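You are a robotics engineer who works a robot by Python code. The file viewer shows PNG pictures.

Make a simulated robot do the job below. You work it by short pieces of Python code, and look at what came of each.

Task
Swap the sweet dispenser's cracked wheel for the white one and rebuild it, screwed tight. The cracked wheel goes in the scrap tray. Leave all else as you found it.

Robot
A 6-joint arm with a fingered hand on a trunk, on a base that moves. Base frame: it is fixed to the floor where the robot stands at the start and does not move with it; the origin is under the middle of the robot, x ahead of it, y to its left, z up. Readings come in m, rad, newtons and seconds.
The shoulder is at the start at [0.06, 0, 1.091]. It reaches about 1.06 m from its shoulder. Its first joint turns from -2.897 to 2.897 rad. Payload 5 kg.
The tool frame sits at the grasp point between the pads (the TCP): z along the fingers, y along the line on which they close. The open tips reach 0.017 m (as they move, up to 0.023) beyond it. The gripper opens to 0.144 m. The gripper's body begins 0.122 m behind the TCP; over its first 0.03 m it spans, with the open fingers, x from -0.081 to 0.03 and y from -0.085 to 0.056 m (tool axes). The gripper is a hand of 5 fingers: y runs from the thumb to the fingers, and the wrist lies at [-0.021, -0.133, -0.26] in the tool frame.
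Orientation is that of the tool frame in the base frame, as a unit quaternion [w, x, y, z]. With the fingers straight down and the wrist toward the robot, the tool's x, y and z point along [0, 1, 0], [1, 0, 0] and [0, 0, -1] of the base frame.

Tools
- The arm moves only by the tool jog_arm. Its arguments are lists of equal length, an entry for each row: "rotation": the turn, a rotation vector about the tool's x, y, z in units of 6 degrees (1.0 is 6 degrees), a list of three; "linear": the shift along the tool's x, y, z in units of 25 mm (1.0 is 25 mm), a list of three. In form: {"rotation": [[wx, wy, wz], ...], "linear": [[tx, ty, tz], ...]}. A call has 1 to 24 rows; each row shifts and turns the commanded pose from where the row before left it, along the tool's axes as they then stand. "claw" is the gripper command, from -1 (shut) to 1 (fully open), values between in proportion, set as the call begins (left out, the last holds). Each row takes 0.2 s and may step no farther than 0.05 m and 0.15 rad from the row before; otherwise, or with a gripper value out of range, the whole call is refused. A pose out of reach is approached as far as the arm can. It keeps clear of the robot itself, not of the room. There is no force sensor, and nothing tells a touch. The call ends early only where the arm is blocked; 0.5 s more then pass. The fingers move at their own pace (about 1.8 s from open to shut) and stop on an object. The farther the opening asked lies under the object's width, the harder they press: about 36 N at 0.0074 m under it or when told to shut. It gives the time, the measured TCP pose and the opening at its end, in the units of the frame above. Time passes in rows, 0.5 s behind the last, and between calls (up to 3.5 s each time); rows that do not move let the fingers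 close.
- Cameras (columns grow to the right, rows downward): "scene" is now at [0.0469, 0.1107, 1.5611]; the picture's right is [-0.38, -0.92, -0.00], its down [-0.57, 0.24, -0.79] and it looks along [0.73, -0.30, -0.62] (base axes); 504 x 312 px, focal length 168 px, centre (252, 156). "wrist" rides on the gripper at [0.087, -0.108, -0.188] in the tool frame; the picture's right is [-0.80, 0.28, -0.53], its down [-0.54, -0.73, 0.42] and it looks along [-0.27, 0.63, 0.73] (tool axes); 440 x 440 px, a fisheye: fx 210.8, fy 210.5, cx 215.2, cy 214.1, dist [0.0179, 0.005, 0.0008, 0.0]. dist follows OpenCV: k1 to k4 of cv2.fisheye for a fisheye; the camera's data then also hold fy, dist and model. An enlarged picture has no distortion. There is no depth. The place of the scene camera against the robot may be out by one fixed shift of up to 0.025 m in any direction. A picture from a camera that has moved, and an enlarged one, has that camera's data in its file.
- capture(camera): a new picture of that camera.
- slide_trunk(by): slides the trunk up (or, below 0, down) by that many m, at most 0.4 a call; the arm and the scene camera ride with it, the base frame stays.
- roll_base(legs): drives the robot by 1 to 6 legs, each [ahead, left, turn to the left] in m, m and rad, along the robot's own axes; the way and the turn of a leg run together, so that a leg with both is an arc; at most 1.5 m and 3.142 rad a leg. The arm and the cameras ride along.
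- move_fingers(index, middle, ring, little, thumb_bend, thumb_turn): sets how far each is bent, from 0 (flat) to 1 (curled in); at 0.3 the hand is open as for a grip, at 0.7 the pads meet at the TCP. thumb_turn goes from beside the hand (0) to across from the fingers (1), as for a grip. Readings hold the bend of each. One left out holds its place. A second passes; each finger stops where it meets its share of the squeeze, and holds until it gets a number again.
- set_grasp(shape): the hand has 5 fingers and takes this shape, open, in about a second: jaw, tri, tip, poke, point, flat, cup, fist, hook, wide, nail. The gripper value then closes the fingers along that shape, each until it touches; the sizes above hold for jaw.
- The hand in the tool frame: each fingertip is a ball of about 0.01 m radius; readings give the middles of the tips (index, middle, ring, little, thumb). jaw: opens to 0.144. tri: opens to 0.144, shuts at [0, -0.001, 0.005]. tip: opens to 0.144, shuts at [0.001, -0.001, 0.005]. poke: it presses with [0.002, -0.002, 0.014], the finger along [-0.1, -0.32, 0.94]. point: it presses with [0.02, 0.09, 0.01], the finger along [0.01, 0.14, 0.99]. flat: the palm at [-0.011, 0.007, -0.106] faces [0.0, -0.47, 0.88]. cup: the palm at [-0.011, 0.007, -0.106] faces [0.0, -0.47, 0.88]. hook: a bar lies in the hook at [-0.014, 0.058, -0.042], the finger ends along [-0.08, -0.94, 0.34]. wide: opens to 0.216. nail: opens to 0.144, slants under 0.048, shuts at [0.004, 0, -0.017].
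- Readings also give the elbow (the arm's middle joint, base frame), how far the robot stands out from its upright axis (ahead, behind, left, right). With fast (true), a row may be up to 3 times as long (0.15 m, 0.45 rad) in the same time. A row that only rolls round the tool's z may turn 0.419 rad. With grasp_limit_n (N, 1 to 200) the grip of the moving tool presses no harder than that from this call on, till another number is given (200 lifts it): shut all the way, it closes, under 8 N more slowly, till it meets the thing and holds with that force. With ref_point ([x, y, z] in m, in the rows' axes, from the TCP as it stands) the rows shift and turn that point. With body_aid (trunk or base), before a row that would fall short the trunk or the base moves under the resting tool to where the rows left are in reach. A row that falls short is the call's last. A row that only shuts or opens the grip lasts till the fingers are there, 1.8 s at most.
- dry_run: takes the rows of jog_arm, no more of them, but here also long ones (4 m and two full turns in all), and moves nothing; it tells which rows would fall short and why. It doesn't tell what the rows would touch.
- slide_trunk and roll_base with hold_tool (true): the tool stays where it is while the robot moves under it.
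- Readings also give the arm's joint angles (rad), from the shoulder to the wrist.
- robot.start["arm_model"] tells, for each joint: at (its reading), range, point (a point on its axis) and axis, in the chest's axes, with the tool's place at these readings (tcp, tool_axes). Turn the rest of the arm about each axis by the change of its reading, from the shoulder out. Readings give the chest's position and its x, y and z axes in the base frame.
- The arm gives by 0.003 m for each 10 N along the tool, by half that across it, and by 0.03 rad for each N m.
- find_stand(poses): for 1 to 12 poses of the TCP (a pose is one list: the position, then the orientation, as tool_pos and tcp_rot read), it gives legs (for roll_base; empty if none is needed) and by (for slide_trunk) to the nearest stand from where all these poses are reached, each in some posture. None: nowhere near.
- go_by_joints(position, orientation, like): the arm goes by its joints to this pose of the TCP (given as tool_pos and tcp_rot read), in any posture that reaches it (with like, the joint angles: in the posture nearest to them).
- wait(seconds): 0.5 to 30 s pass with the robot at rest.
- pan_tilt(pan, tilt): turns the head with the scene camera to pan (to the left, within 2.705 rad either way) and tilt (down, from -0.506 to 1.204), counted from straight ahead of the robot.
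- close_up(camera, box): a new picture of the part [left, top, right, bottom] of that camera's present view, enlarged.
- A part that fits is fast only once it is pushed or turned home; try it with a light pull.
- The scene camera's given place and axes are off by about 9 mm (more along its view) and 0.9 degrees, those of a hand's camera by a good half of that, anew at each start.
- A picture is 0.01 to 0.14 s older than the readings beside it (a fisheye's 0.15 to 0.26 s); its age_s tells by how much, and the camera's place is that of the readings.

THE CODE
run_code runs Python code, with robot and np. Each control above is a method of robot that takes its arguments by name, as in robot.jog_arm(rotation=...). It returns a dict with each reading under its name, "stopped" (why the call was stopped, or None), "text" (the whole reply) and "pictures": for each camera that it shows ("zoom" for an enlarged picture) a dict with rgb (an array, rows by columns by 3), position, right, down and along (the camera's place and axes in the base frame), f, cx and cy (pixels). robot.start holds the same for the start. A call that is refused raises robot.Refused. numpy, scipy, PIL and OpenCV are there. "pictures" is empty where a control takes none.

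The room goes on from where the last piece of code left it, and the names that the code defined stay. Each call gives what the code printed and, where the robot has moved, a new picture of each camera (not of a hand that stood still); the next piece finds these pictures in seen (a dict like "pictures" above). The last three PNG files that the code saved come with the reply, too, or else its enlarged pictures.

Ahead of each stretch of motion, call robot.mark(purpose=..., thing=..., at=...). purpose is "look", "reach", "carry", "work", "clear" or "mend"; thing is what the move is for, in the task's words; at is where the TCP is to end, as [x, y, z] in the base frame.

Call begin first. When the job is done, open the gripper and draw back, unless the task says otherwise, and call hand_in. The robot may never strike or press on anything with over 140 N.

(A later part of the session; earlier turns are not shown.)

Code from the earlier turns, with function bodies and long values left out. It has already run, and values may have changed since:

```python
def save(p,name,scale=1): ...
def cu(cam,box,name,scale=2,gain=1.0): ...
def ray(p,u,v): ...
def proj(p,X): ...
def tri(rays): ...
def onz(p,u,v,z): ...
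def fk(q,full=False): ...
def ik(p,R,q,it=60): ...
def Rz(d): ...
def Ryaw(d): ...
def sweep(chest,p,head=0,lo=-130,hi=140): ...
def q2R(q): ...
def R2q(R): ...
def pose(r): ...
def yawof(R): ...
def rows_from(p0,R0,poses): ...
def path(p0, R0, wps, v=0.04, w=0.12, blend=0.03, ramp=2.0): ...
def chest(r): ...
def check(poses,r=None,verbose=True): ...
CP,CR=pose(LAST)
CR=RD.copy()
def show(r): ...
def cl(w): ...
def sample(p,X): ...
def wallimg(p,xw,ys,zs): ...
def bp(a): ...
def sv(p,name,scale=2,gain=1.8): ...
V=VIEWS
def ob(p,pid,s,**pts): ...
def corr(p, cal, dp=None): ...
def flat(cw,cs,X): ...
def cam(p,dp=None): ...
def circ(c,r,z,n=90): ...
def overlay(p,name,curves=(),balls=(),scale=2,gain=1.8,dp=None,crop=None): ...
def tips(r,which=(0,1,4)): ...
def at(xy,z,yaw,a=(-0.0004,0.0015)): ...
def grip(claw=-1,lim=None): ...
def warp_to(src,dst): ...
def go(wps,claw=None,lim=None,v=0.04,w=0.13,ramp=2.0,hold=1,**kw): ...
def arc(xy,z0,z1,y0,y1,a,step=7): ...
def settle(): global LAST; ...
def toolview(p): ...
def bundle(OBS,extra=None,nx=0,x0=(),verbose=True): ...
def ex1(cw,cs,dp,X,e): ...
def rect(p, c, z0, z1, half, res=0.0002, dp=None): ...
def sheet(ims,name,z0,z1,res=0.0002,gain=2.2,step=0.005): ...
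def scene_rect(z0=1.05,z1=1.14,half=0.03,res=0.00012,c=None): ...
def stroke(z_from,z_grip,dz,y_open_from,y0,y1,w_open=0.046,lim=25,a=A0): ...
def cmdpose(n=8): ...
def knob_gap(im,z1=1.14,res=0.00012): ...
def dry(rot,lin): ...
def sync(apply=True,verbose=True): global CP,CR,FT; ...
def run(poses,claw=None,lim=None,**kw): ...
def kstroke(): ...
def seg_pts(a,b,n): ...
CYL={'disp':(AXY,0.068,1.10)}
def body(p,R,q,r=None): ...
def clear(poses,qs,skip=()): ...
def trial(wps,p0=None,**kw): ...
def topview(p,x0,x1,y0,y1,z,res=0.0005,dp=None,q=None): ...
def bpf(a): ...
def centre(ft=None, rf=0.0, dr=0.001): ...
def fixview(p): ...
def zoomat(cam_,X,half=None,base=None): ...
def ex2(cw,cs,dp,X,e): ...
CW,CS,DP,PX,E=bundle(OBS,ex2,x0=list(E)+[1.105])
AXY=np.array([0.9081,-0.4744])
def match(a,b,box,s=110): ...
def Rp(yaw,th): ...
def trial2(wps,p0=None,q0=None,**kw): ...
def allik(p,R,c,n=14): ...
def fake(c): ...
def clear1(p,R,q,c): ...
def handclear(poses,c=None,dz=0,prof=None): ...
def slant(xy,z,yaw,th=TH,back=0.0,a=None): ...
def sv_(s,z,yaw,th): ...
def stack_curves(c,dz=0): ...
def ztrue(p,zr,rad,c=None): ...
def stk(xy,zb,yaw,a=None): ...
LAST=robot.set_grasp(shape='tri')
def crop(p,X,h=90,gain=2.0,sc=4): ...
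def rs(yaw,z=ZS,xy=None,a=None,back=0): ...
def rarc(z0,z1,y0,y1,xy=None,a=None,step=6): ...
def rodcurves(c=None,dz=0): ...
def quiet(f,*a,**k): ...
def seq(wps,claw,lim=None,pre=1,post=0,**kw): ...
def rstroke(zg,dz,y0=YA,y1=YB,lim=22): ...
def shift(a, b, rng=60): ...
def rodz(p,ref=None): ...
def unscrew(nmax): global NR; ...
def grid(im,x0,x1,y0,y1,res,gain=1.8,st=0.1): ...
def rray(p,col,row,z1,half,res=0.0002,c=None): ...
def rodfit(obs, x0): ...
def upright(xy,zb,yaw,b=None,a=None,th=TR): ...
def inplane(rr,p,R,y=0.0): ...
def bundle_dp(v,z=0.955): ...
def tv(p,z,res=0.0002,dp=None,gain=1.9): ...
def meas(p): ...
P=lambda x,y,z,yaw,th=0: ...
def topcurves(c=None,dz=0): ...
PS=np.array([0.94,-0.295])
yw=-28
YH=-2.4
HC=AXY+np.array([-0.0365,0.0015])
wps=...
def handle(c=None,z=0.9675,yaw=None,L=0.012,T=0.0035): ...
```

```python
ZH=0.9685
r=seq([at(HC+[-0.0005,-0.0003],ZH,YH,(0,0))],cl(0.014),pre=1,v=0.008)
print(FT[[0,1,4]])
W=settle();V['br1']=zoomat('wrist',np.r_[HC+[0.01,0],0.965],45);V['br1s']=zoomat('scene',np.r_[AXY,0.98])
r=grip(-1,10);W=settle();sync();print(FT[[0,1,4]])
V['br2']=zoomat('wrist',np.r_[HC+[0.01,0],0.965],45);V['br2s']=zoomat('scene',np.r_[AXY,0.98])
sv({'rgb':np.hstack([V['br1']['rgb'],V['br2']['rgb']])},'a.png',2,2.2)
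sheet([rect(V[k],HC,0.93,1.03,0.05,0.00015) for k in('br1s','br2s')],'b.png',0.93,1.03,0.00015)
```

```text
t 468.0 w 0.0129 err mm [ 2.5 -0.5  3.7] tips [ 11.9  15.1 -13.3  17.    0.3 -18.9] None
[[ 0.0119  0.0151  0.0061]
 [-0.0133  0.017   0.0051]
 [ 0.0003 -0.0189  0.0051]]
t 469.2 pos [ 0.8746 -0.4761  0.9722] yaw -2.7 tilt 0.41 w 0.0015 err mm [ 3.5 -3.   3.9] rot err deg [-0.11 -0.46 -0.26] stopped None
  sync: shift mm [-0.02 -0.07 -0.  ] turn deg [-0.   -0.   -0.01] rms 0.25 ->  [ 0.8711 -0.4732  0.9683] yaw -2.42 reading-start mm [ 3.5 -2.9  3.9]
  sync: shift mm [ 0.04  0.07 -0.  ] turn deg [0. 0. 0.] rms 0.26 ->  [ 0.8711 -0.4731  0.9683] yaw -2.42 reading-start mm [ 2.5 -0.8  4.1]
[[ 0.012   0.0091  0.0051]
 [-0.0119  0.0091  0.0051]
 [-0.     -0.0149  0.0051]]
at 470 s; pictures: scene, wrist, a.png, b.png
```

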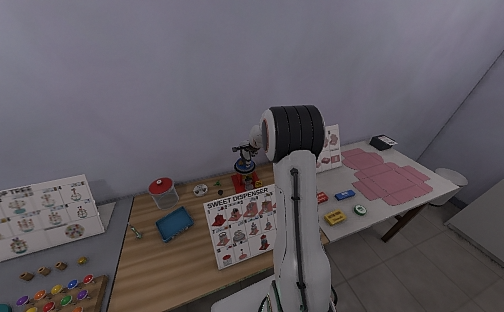

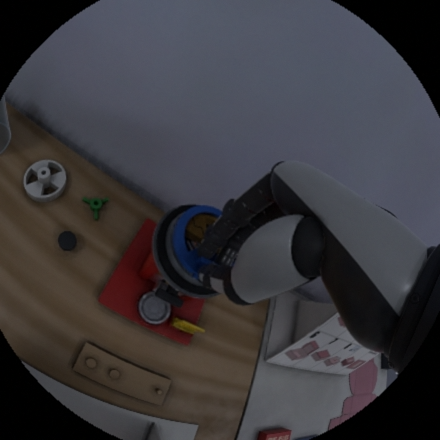

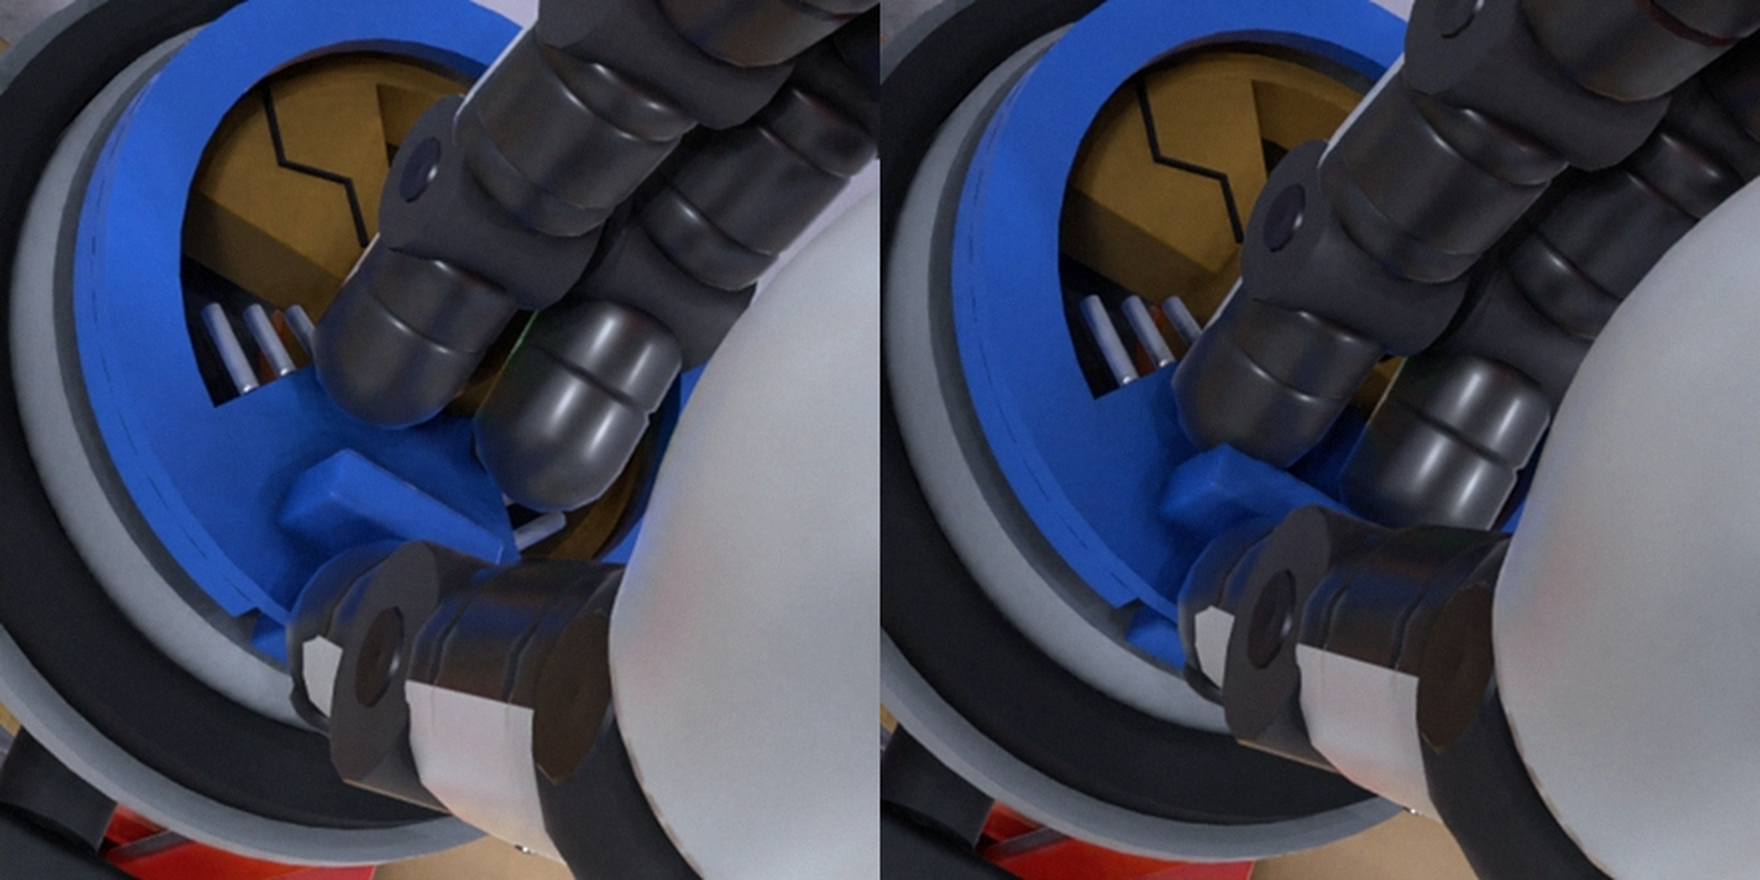

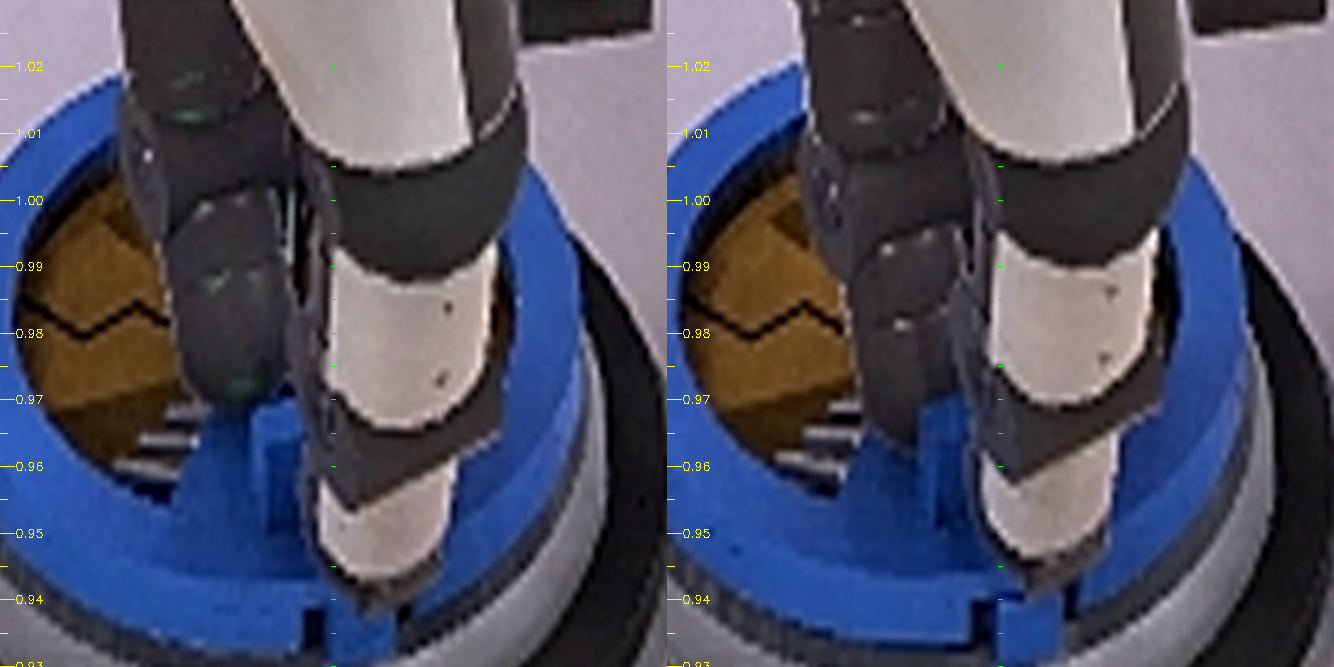

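```python
BR_GRIP=(CP.copy(),CR.copy(),pose(LAST),FT.copy())
robot.mark(purpose='carry',thing='blue ring',at=[0.56,-0.05,0.826])
HG=HC+np.array([0.0025,-0.0005])
r=go([at(HG,0.973,YH,(0,0)),at(HG,0.985,YH,(0,0))],v=0.005,hold=0)
W=settle();print(FT[[0,1,4]])
V['br3']=zoomat('wrist',np.r_[HC+[0.02,0],0.975],60);V['br3s']=zoomat('scene',np.r_[AXY,0.98])
overlay(V['br3'],'a.png',[circ(AXY,0.05,0.968,120)],scale=2,dp=meas(V['br3']))
overlay(V['br3s'],'b.png',[circ(AXY,0.05,0.968,120)],scale=3)
```

```text
rows 5 max dq 0.02 err 0.0000 min|j6| 0.36 end q [ 0.2665  0.4908  0.      1.7044  0.3201  0.3925 -0.6784]
t 471.2 pos [ 0.8723 -0.4717  0.9851] yaw -2.6 tilt 0.00 w 0.0026 err mm [-1.8  1.7  0.1] rot err deg [ 0.    0.   -0.19] stopped None
  sync: shift mm [-0.05 -0.1   0.23] turn deg [-0.04 -0.04  0.  ] rms 0.27 ->  [ 0.874  -0.4735  0.9852] yaw -2.40 reading-start mm [-1.7  1.8 -0.1]
[[ 0.013   0.009   0.0051]
 [-0.013   0.0088  0.0051]
 [-0.     -0.015   0.0041]]
at 472 s; pictures: scene, wrist, a.png, b.png
```

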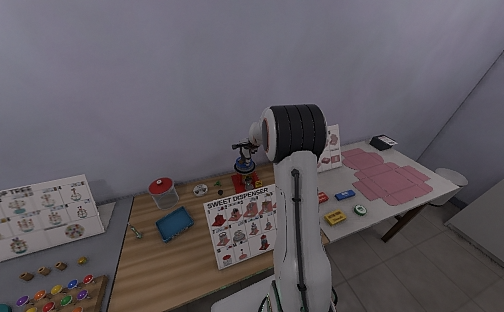

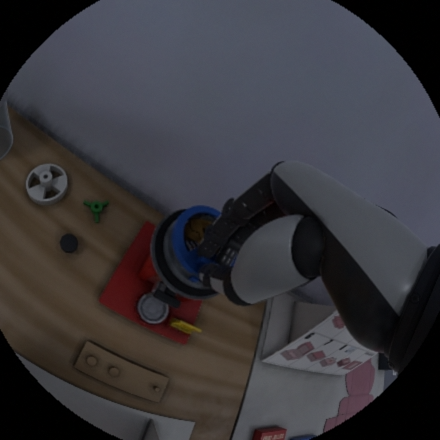

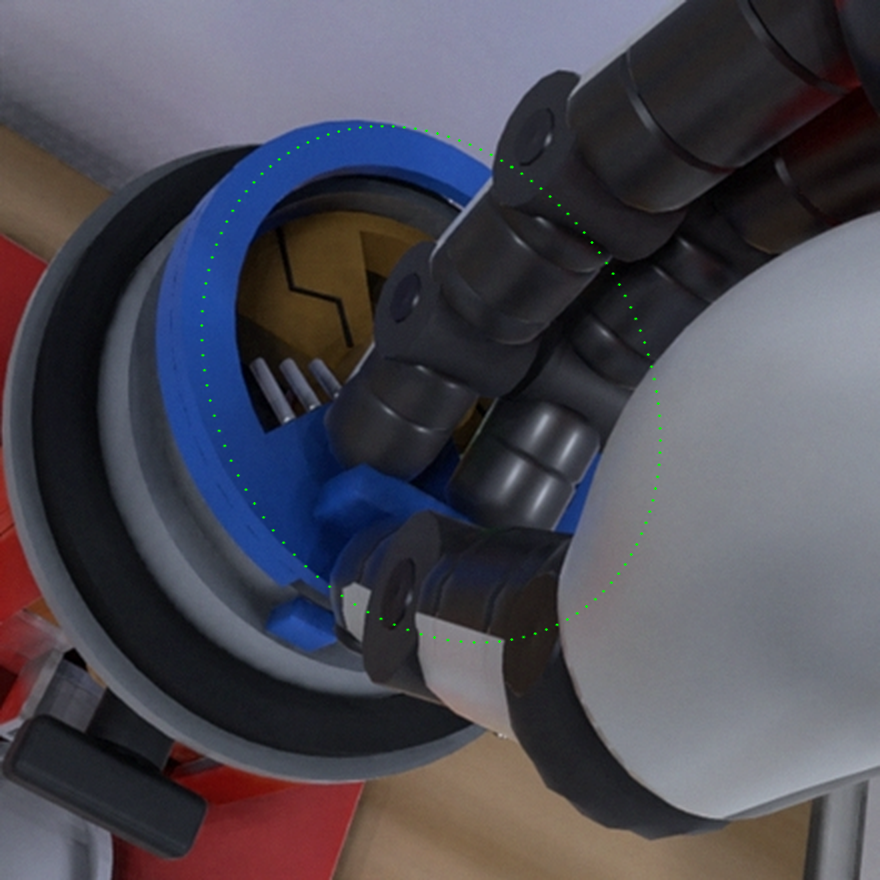

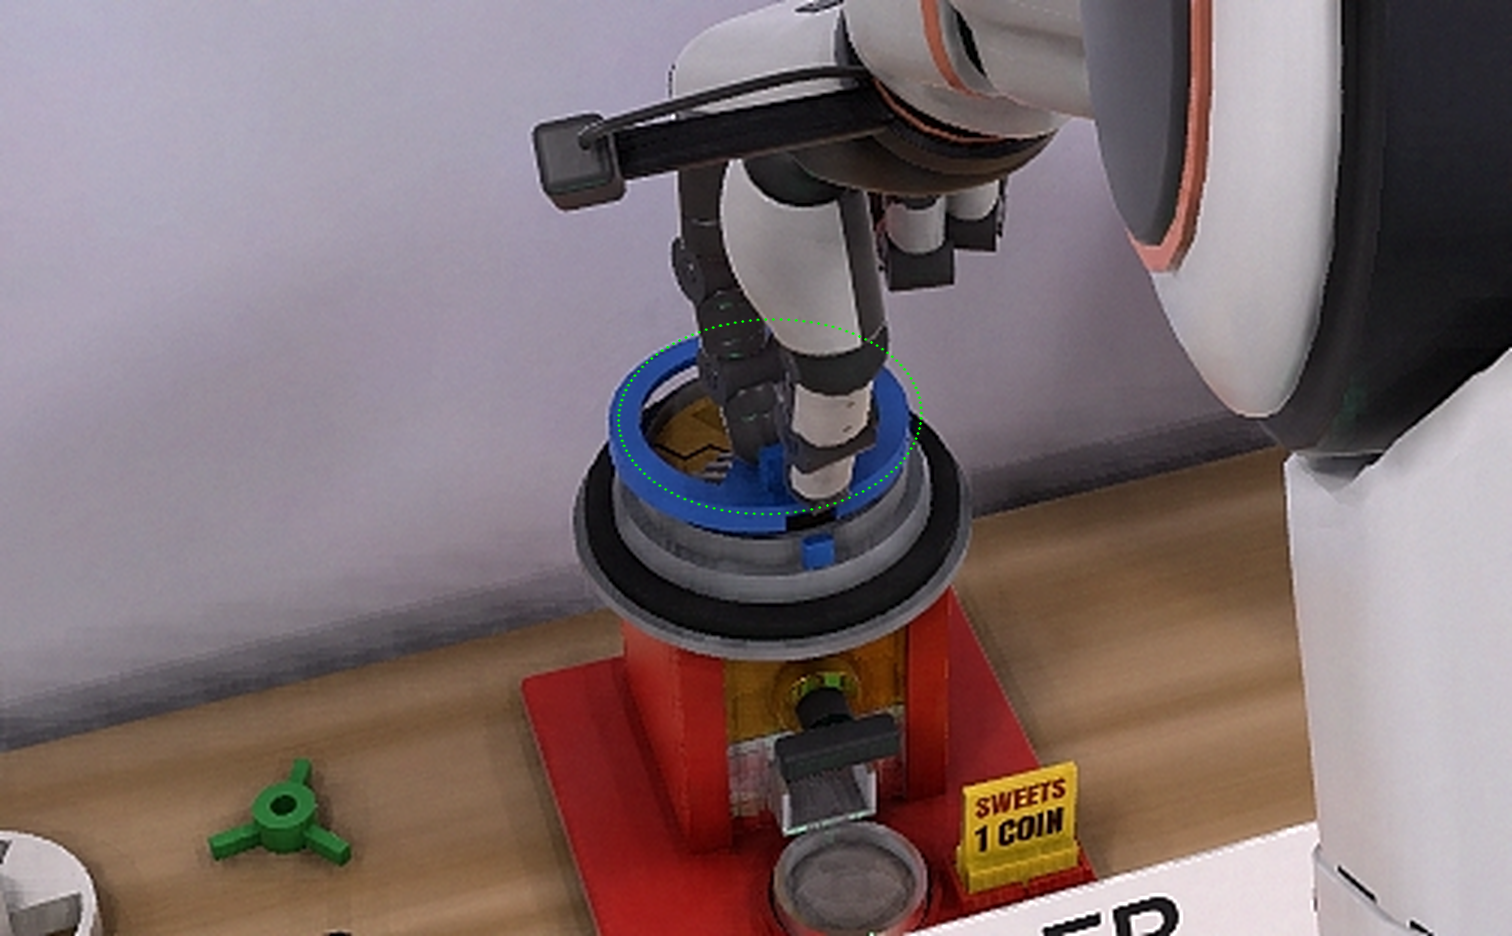

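```python
PB=np.array([0.785,-0.24]);AB=(0.003,0.0335);YP=-55
wps=[at(HG,1.035,YH,(0,0))+(0.02,),at([0.875,-0.37],1.035,-22,AB),at([0.81,-0.265],0.98,-48,AB),at(PB,0.89,YP,AB),at(PB,0.838,YP,AB)+(0.015,)]
print(trial(wps))
robot.mark(purpose='carry',thing='blue ring',at=list(at(PB,0.828,YP,AB)[0]))
r=go(wps,hold=0)
W=settle();print(FT[[0,1,4]])
V['br4']=zoomat('wrist',np.r_[PB,0.82],65)
overlay(V['br4'],'a.png',[circ(PB,0.05,0.821,120),circ(PB,0.039,0.821,120)],scale=2,dp=meas(V['br4']))
```

```text
('rows 17 dq 0.48 err 0.0000 j6 0.41', {'card': 0.04, 'wall': 0.091, 'disp': 0.096, 'stack': 0.089, 'rod': 0.089, 'rodpark': 0.187}, array([-0.45,  0.67,  0.  ,  1.86, -1.25,  0.91,  1.97]))
rows 16 max dq 0.50 err 0.0000 min|j6| 0.41 end q [-0.4497  0.6704  0.      1.8624 -1.2466  0.9081  1.973 ]
t 475.4 pos [ 0.7632 -0.2119  0.8382] yaw -54.7 tilt 0.00 w 0.002 err mm [-0.1  2.4  0.2] rot err deg [0.   0.   0.28] stopped None
  sync: shift mm [-0.06 -0.04  0.08] turn deg [-0.02  0.03  0.02] rms 0.22 ->  [ 0.7633 -0.2143  0.8381] yaw -54.98 reading-start mm [-0.1  2.4  0.1]
[[ 0.0118  0.0089  0.0059]
 [-0.0129  0.0091  0.0049]
 [-0.0001 -0.0142  0.0039]]
at 476 s; pictures: scene, wrist, a.png
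```

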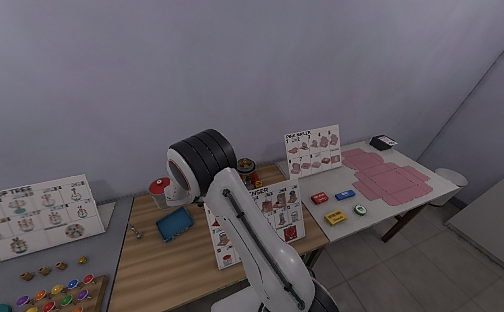

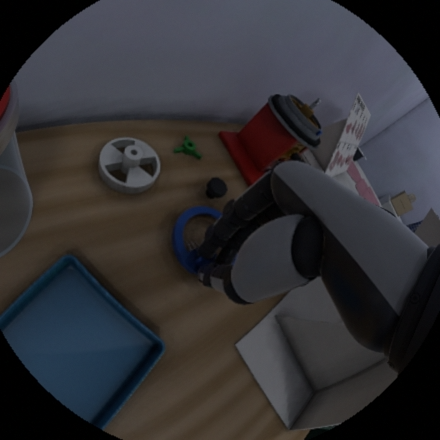

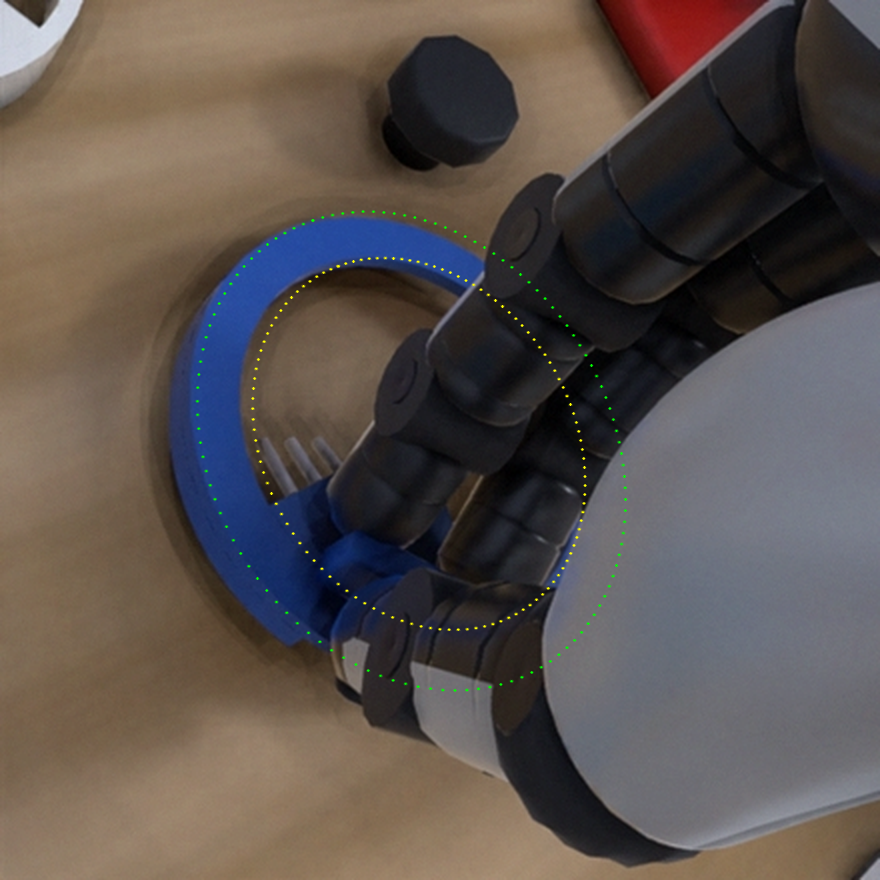

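```python
r=go([at(PB,0.8275,YP,AB)],v=0.005,hold=0)
W=settle();V['br5']=zoomat('wrist',np.r_[PB,0.82],65);print(pose(LAST)[0])
robot.mark(purpose='clear',thing='blue ring',at=list(CP+[0,0,0.06]))
r=grip(cl(0.02));W=settle();BR_PARK=(CP.copy(),CR.copy(),pose(LAST))
V['br6']=zoomat('wrist',np.r_[PB,0.82],65)
overlay(V['br5'],'a.png',[circ(PB,0.05,0.811,120),circ(PB,0.039,0.811,120)],scale=2,dp=meas(V['br5']))
overlay(V['br6'],'b.png',[circ(PB,0.05,0.811,120),circ(PB,0.039,0.811,120)],scale=2,dp=meas(V['br6']))
```

```text
rows 4 max dq 0.01 err 0.0000 min|j6| 0.90 end q [-0.4484  0.6941  0.      1.8567 -1.2584  0.8951  1.9979]
t 477.2 pos [ 0.7633 -0.2145  0.8283] yaw -54.7 tilt 0.00 w 0.002 err mm [-0.  -0.2  0.8] rot err deg [ 0.   -0.    0.28] stopped None
  sync: shift mm [ 0.02 -0.05 -0.17] turn deg [ 0.02 -0.01 -0.02] rms 0.25 ->  [ 0.7633 -0.2143  0.8273] yaw -55.02 reading-start mm [-0.  -0.2  1. ]
[ 0.7635 -0.2145  0.8284]
t 479.2 pos [ 0.7635 -0.2144  0.8284] yaw -54.7 tilt 0.00 w 0.0191 err mm [ 0.2 -0.1  1.1] rot err deg [-0.02  0.01  0.29] stopped None
  sync: shift mm [-0.05 -0.03 -0.01] turn deg [ 0.   -0.    0.01] rms 0.22 ->  [ 0.7633 -0.2144  0.8273] yaw -55.00 reading-start mm [ 0.2 -0.   1.1]
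at 480 s; pictures: scene, wrist, a.png, b.png
```

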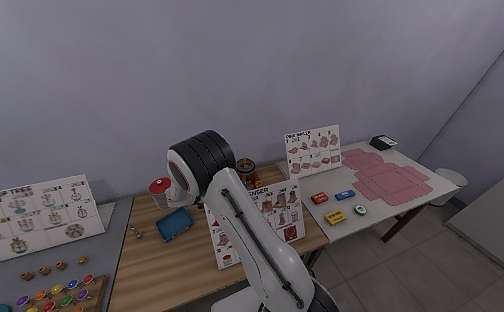

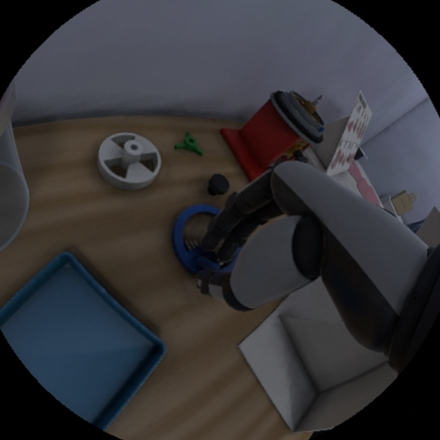

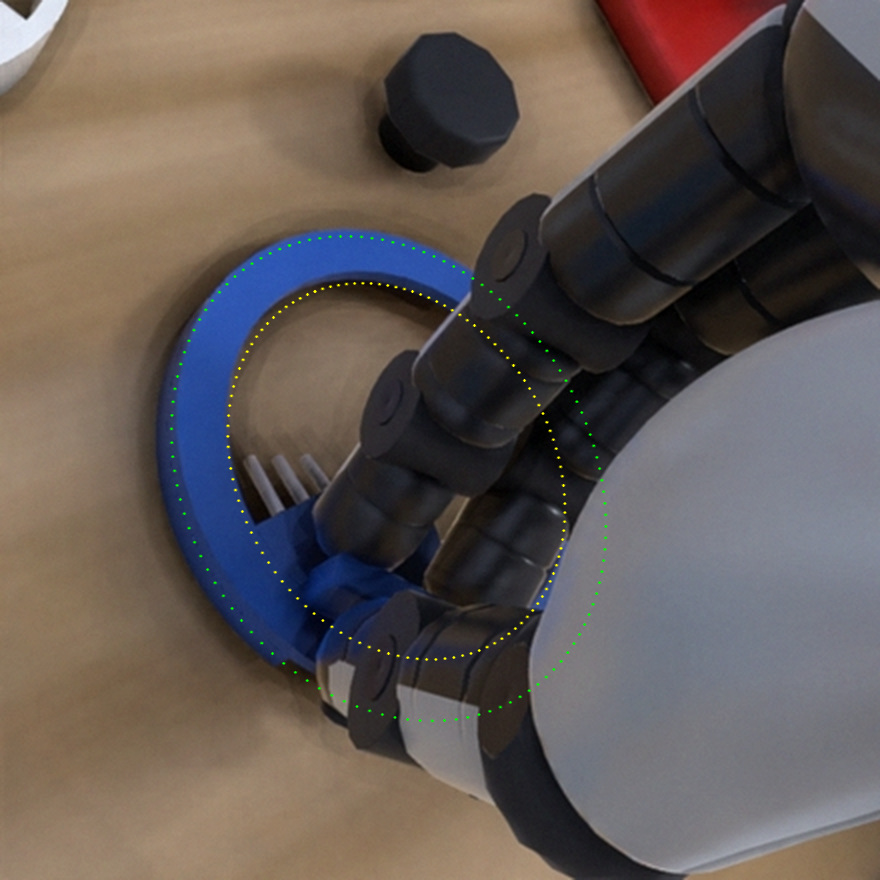

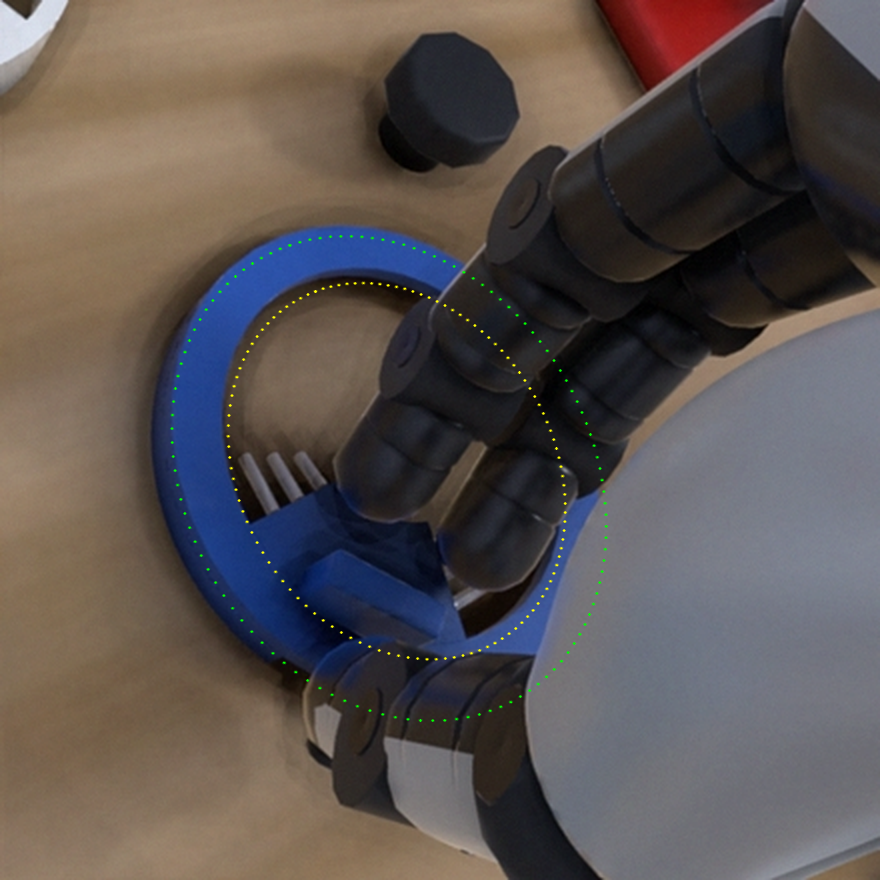

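```python
YW=-22.4;AW=(-0.001,0.0005)
robot.mark(purpose='reach',thing='cracked wheel',at=[AXY[0],AXY[1],0.962])
wps=[(CP+[0,0,0.05],CR,0.025),at([0.80,-0.26],0.99,-48,(0,0)),at([0.875,-0.41],1.04,-30,(0,0)),at(AXY,1.03,YW,AW),at(AXY,0.995,YW,AW)+(0.018,)]
print(trial(wps))
r=go(wps,claw=cl(0.034),hold=0)
W=settle();print(FT[[0,1,4]])
def housing(c=None):
    c=AXY if c is None else c
    return [circ(c,0.003,0.9885,16),circ(c,0.012,0.960,40),circ(c,0.041,0.944,100),circ(c,0.046,0.951,120),circ(c,0.068,0.928,140)]
V['cw0']=zoomat('wrist',np.r_[AXY,0.955],60);overlay(V['cw0'],'a.png',housing(),scale=2,dp=meas(V['cw0']))
V['cw0s']=zoomat('scene',np.r_[AXY,0.98]);overlay(V['cw0s'],'b.png',housing(),scale=3)
```

```text
('rows 15 dq 0.24 err 0.0000 j6 0.45', {'card': 0.04, 'wall': 0.068, 'disp': 0.095, 'stack': 0.089, 'rod': 0.079, 'rodpark': 0.187}, array([ 0.17,  0.54,  0.  ,  1.6 , -0.46,  0.45,  0.38]))
rows 15 max dq 0.24 err 0.0000 min|j6| 0.45 end q [ 0.1736  0.5412  0.      1.5981 -0.4577  0.4483  0.3812]
t 483.2 pos [ 0.9088 -0.4724  0.9975] yaw -22.3 tilt 0.16 w 0.0325 err mm [0.8 0.9 2.5] rot err deg [ 0.16 -0.03  0.07] stopped None
  sync: shift mm [-0.17 -0.07  0.08] turn deg [ 0.02 -0.   -0.02] rms 0.21 ->  [ 0.9078 -0.4734  0.9951] yaw -22.42 reading-start mm [1.  1.  2.4]
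[[ 0.0119  0.0271  0.0049]
 [-0.0129  0.0269  0.0059]
 [ 0.0001 -0.0282  0.0039]]
at 484 s; pictures: scene, wrist, a.png, b.png
```

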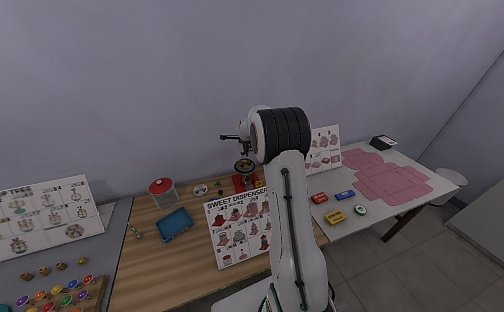

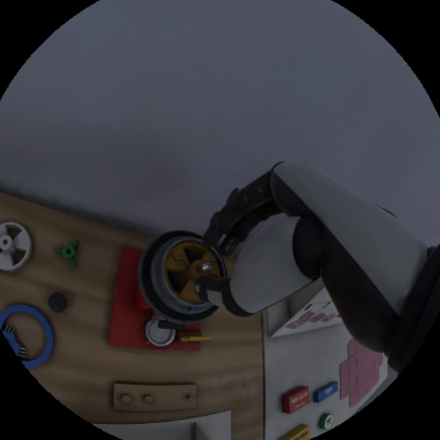

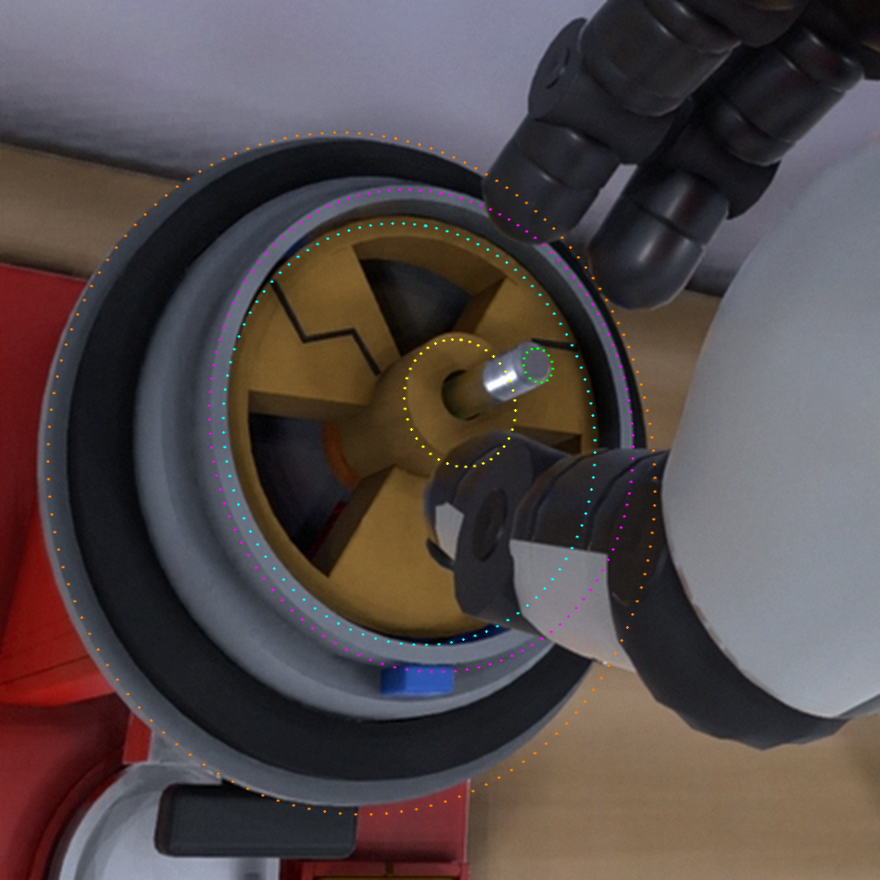

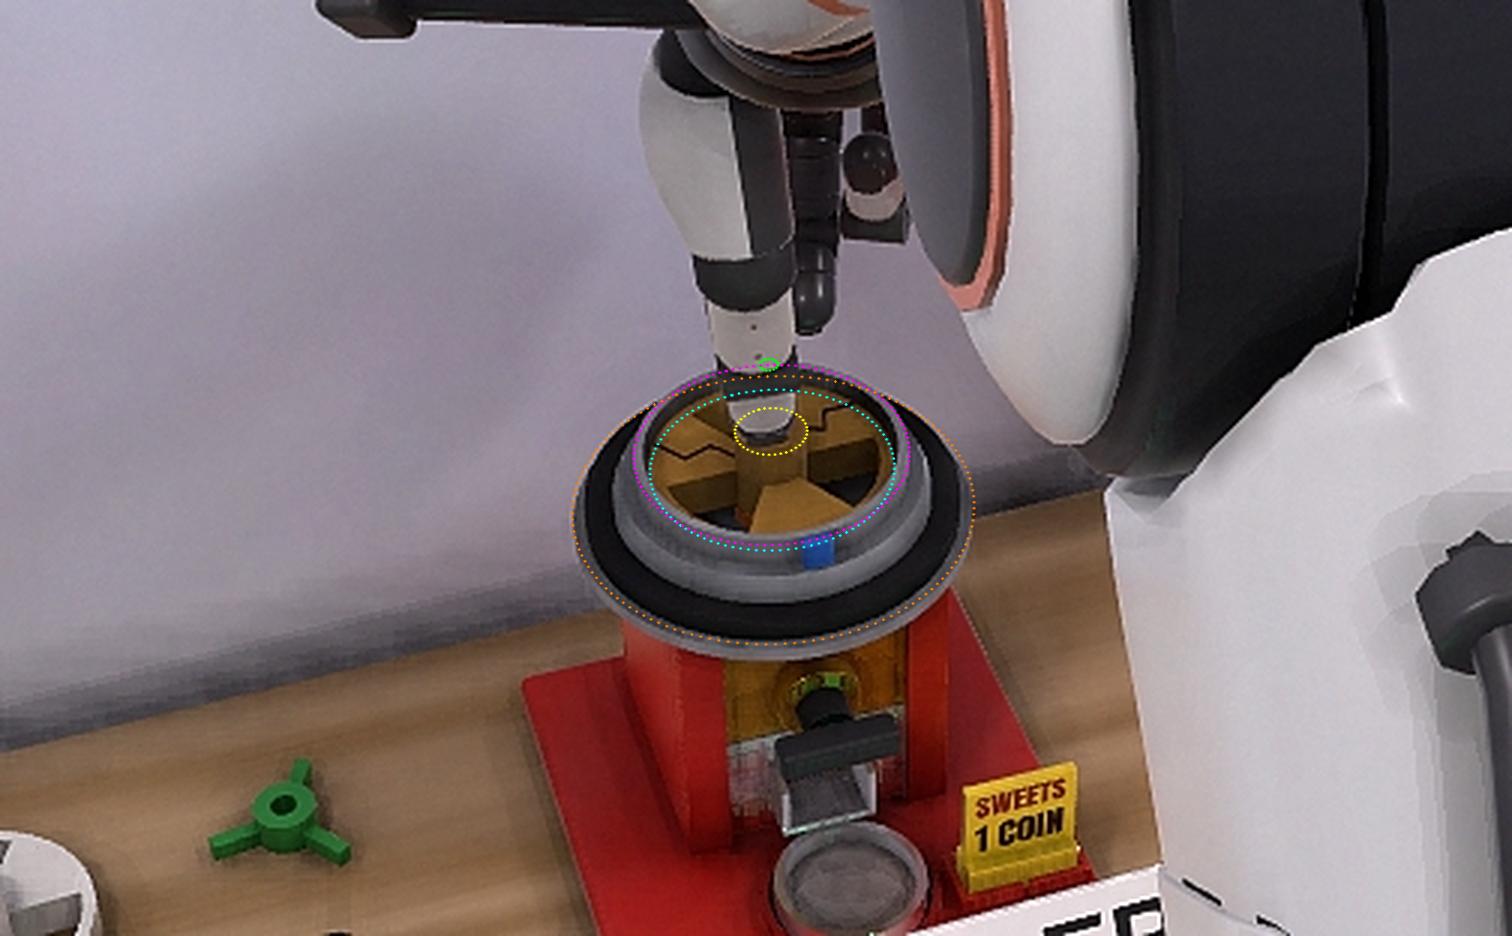

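```python
ZW=0.961
r=go([at(AXY,ZW,YW,AW)],v=0.012,hold=0)
r=grip(-1,12);W=settle();sync();print(FT[[0,1,4]],centre())
V['cw1']=zoomat('wrist',np.r_[AXY,0.955],60);V['cw1s']=zoomat('scene',np.r_[AXY,0.98]);CW_GRIP=(CP.copy(),CR.copy(),pose(LAST),FT.copy())
robot.mark(purpose='carry',thing='cracked wheel',at=[0.751,-0.039,0.838])
r=go([at(AXY,ZW+0.052,YW,AW)],v=0.01,hold=0);W=settle();print(FT[[0,1,4]],centre())
V['cw2']=zoomat('wrist',np.r_[AXY,0.98],60);V['cw2s']=zoomat('scene',np.r_[AXY,0.98])
overlay(V['cw1'],'a.png',housing(),scale=2,dp=meas(V['cw1']))
overlay(V['cw2'],'b.png',housing()[3:]+[circ(AXY,0.012,0.960+0.052,40),circ(AXY,0.041,0.944+0.052,100)],scale=2,dp=meas(V['cw2']))
sv(V['cw2s'],'c.png',3)
```

```text
rows 4 max dq 0.03 err 0.0000 min|j6| 0.38 end q [ 0.1715  0.5837  0.      1.6208 -0.5098  0.3783  0.4747]
t 484.9 pos [ 0.9079 -0.4734  0.963 ] yaw -22.3 tilt 0.26 w 0.0324 err mm [-0.1 -0.1  2. ] rot err deg [ 0.22 -0.13  0.13] stopped None
  sync: shift mm [-0.18 -0.12  0.07] turn deg [-0.03  0.02  0.  ] rms 0.22 ->  [ 0.9078 -0.4734  0.9611] yaw -22.40 reading-start mm [0.1 0.  1.9]
t 485.7 pos [ 0.9077 -0.4731  0.9633] yaw -22.3 tilt 0.26 w 0.0203 err mm [-0.1  0.3  2.2] rot err deg [0.28 0.01 0.06] stopped None
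  sync: shift mm [ 0.06  0.04 -0.  ] turn deg [ 0. -0.  0.] rms 0.23 ->  [ 0.9079 -0.4734  0.9611] yaw -22.39 reading-start mm [-0.2  0.3  2.2]
  sync: shift mm [ 0.05  0.03 -0.  ] turn deg [-0.    0.    0.01] rms 0.24 ->  [ 0.9079 -0.4733  0.9611] yaw -22.38 reading-start mm [ 0.4 -0.4  1.7]
[[ 0.012   0.0149  0.0059]
 [-0.0119  0.0232  0.0049]
 [-0.0001 -0.0218  0.0039]] [-0.0061  0.0012  0.0228]
rows 7 max dq 0.02 err 0.0000 min|j6| 0.39 end q [ 0.1716  0.5147  0.      1.5886 -0.4455  0.4884  0.3464]
t 488.0 pos [ 0.9078 -0.4735  1.0131] yaw -22.3 tilt 0.34 w 0.0155 err mm [-0.2 -0.2  0.1] rot err deg [0.29 0.19 0.07] stopped None
  sync: shift mm [-0.18 -0.04 -0.2 ] turn deg [0.06 0.01 0.  ] rms 0.24 ->  [ 0.9078 -0.4733  1.0128] yaw -22.40 reading-start mm [-0.  -0.2  0.3]
[[ 0.012   0.0149  0.0061]
 [-0.013   0.0172  0.0039]
 [-0.0009 -0.0179  0.0041]] [-0.0018  0.002   0.0189]
at 489 s; pictures: scene, wrist, a.png, b.png, c.png
```

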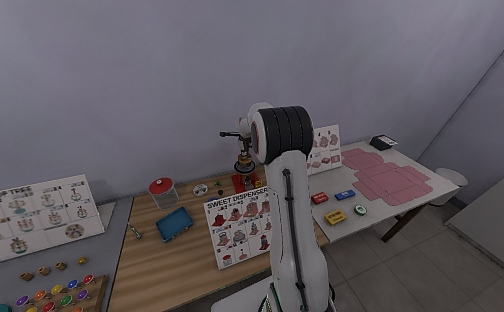

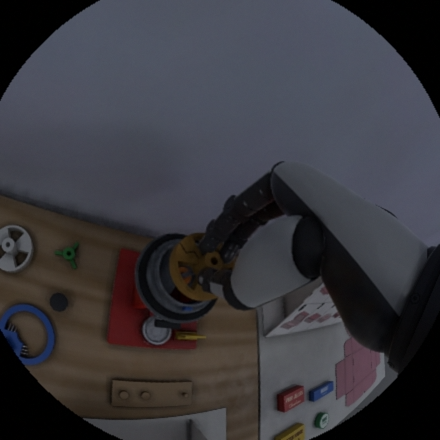

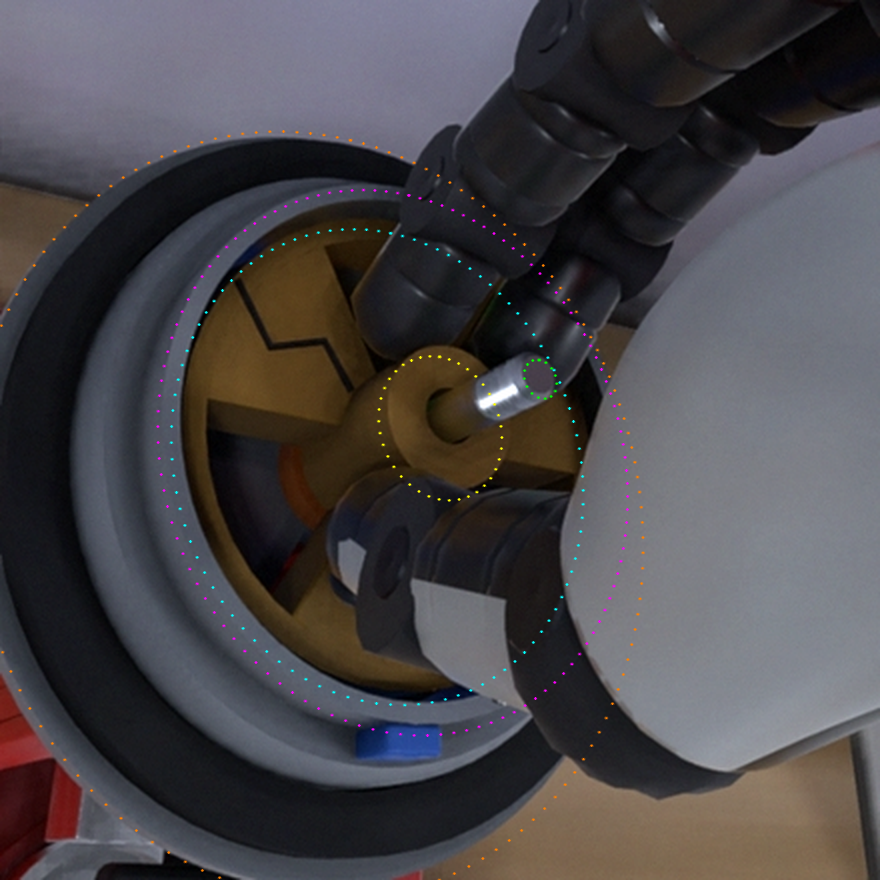

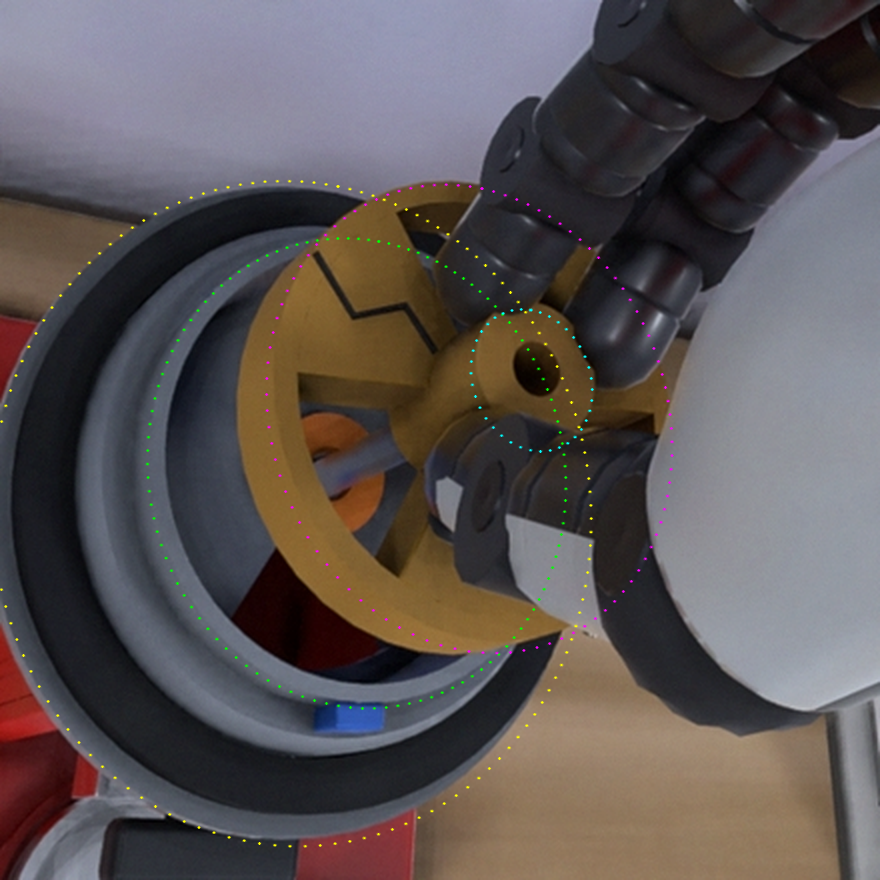

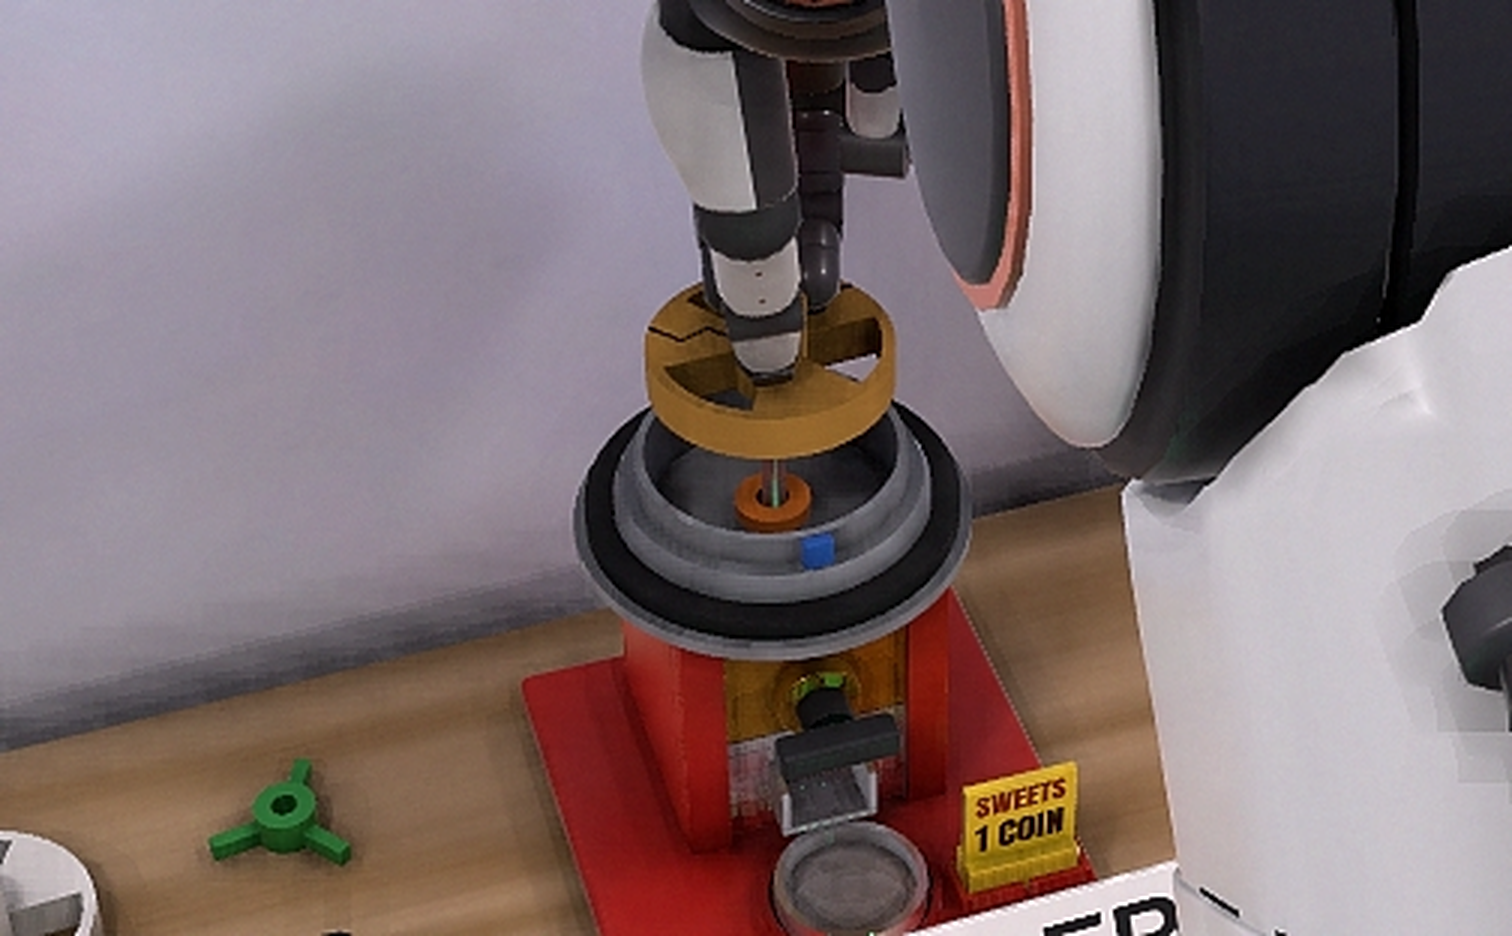

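```python
TRAY=np.array([0.751,-0.039]);CYL['ring']=(PB,0.05,0.824)
for yw in (-25,-10,0):
    wps=[at(AXY,1.04,YW,AW)+(0.015,),at([0.875,-0.33],1.04,-20,AW),at([0.785,-0.09],0.98,yw,AW),at(TRAY,0.90,yw,AW),at(TRAY,0.845,yw,AW)+(0.018,)]
    print(yw,trial(wps))
```

```text
-25 ('rows 19 dq 0.14 err 0.0000 j6 0.50', {'card': 0.124, 'wall': 0.069, 'disp': 0.12, 'stack': 0.066, 'rod': 0.102, 'rodpark': 0.092, 'ring': 0.118}, array([-0.69,  0.7 ,  0.  ,  1.79, -1.29,  0.76,  1.82]))
-10 ('rows 19 dq 0.15 err 0.0000 j6 0.50', {'card': 0.113, 'wall': 0.069, 'disp': 0.12, 'stack': 0.065, 'rod': 0.102, 'rodpark': 0.113, 'ring': 0.119}, array([-0.64,  0.65,  0.  ,  1.88, -1.44,  0.55,  1.83]))
0 ('rows 19 dq 0.20 err 0.0000 j6 0.40', {'card': 0.094, 'wall': 0.069, 'disp': 0.12, 'stack': 0.065, 'rod': 0.102, 'rodpark': 0.126, 'ring': 0.122}, array([-0.6 ,  0.62,  0.  ,  1.92, -1.57,  0.4 ,  1.86]))
at 489 s; pictures: none, as the robot has not moved
```

```python
yw=-20
robot.mark(purpose='carry',thing='cracked wheel',at=[TRAY[0],TRAY[1],0.838])
wps=[at(AXY,1.04,YW,AW)+(0.015,),at([0.875,-0.33],1.04,-20,AW),at([0.785,-0.09],0.98,yw,AW),at(TRAY,0.90,yw,AW),at(TRAY,0.855,yw,AW)+(0.025,),at(TRAY,0.839,yw,AW)+(0.008,)]
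r=go(wps,hold=0);W=settle();print(FT[[0,1,4]],centre())
V['cw3']=zoomat('wrist',np.r_[TRAY,0.815],85);overlay(V['cw3'],'a.png',[circ(TRAY,0.012,0.838,40),circ(TRAY,0.041,0.822,100)],scale=2,dp=meas(V['cw3']))
V['empty_s']=zoomat('scene',np.r_[AXY,0.98]);sv(V['empty_s'],'b.png',3)
```

```text
rows 20 max dq 0.13 err 0.0000 min|j6| 0.50 end q [-0.6732  0.6908  0.      1.818  -1.3474  0.6863  1.8385]
t 492.9 pos [ 0.7505 -0.0385  0.841 ] yaw -20.0 tilt 0.11 w 0.0162 err mm [-0.4 -0.6  2. ] rot err deg [-0.07  0.09 -0.04] stopped None
  sync: shift mm [-0.23 -0.18 -0.67] turn deg [ 0.03 -0.    0.  ] rms 0.22 ->  [ 0.7506 -0.0381  0.8383] yaw -20.00 reading-start mm [-0.1 -0.4  2.7]
[[ 0.0121  0.0159  0.0061]
 [-0.0119  0.0171  0.0031]
 [-0.0001 -0.0179  0.0041]] [-0.0006  0.002   0.0189]
at 493 s; pictures: scene, wrist, a.png, b.png
```

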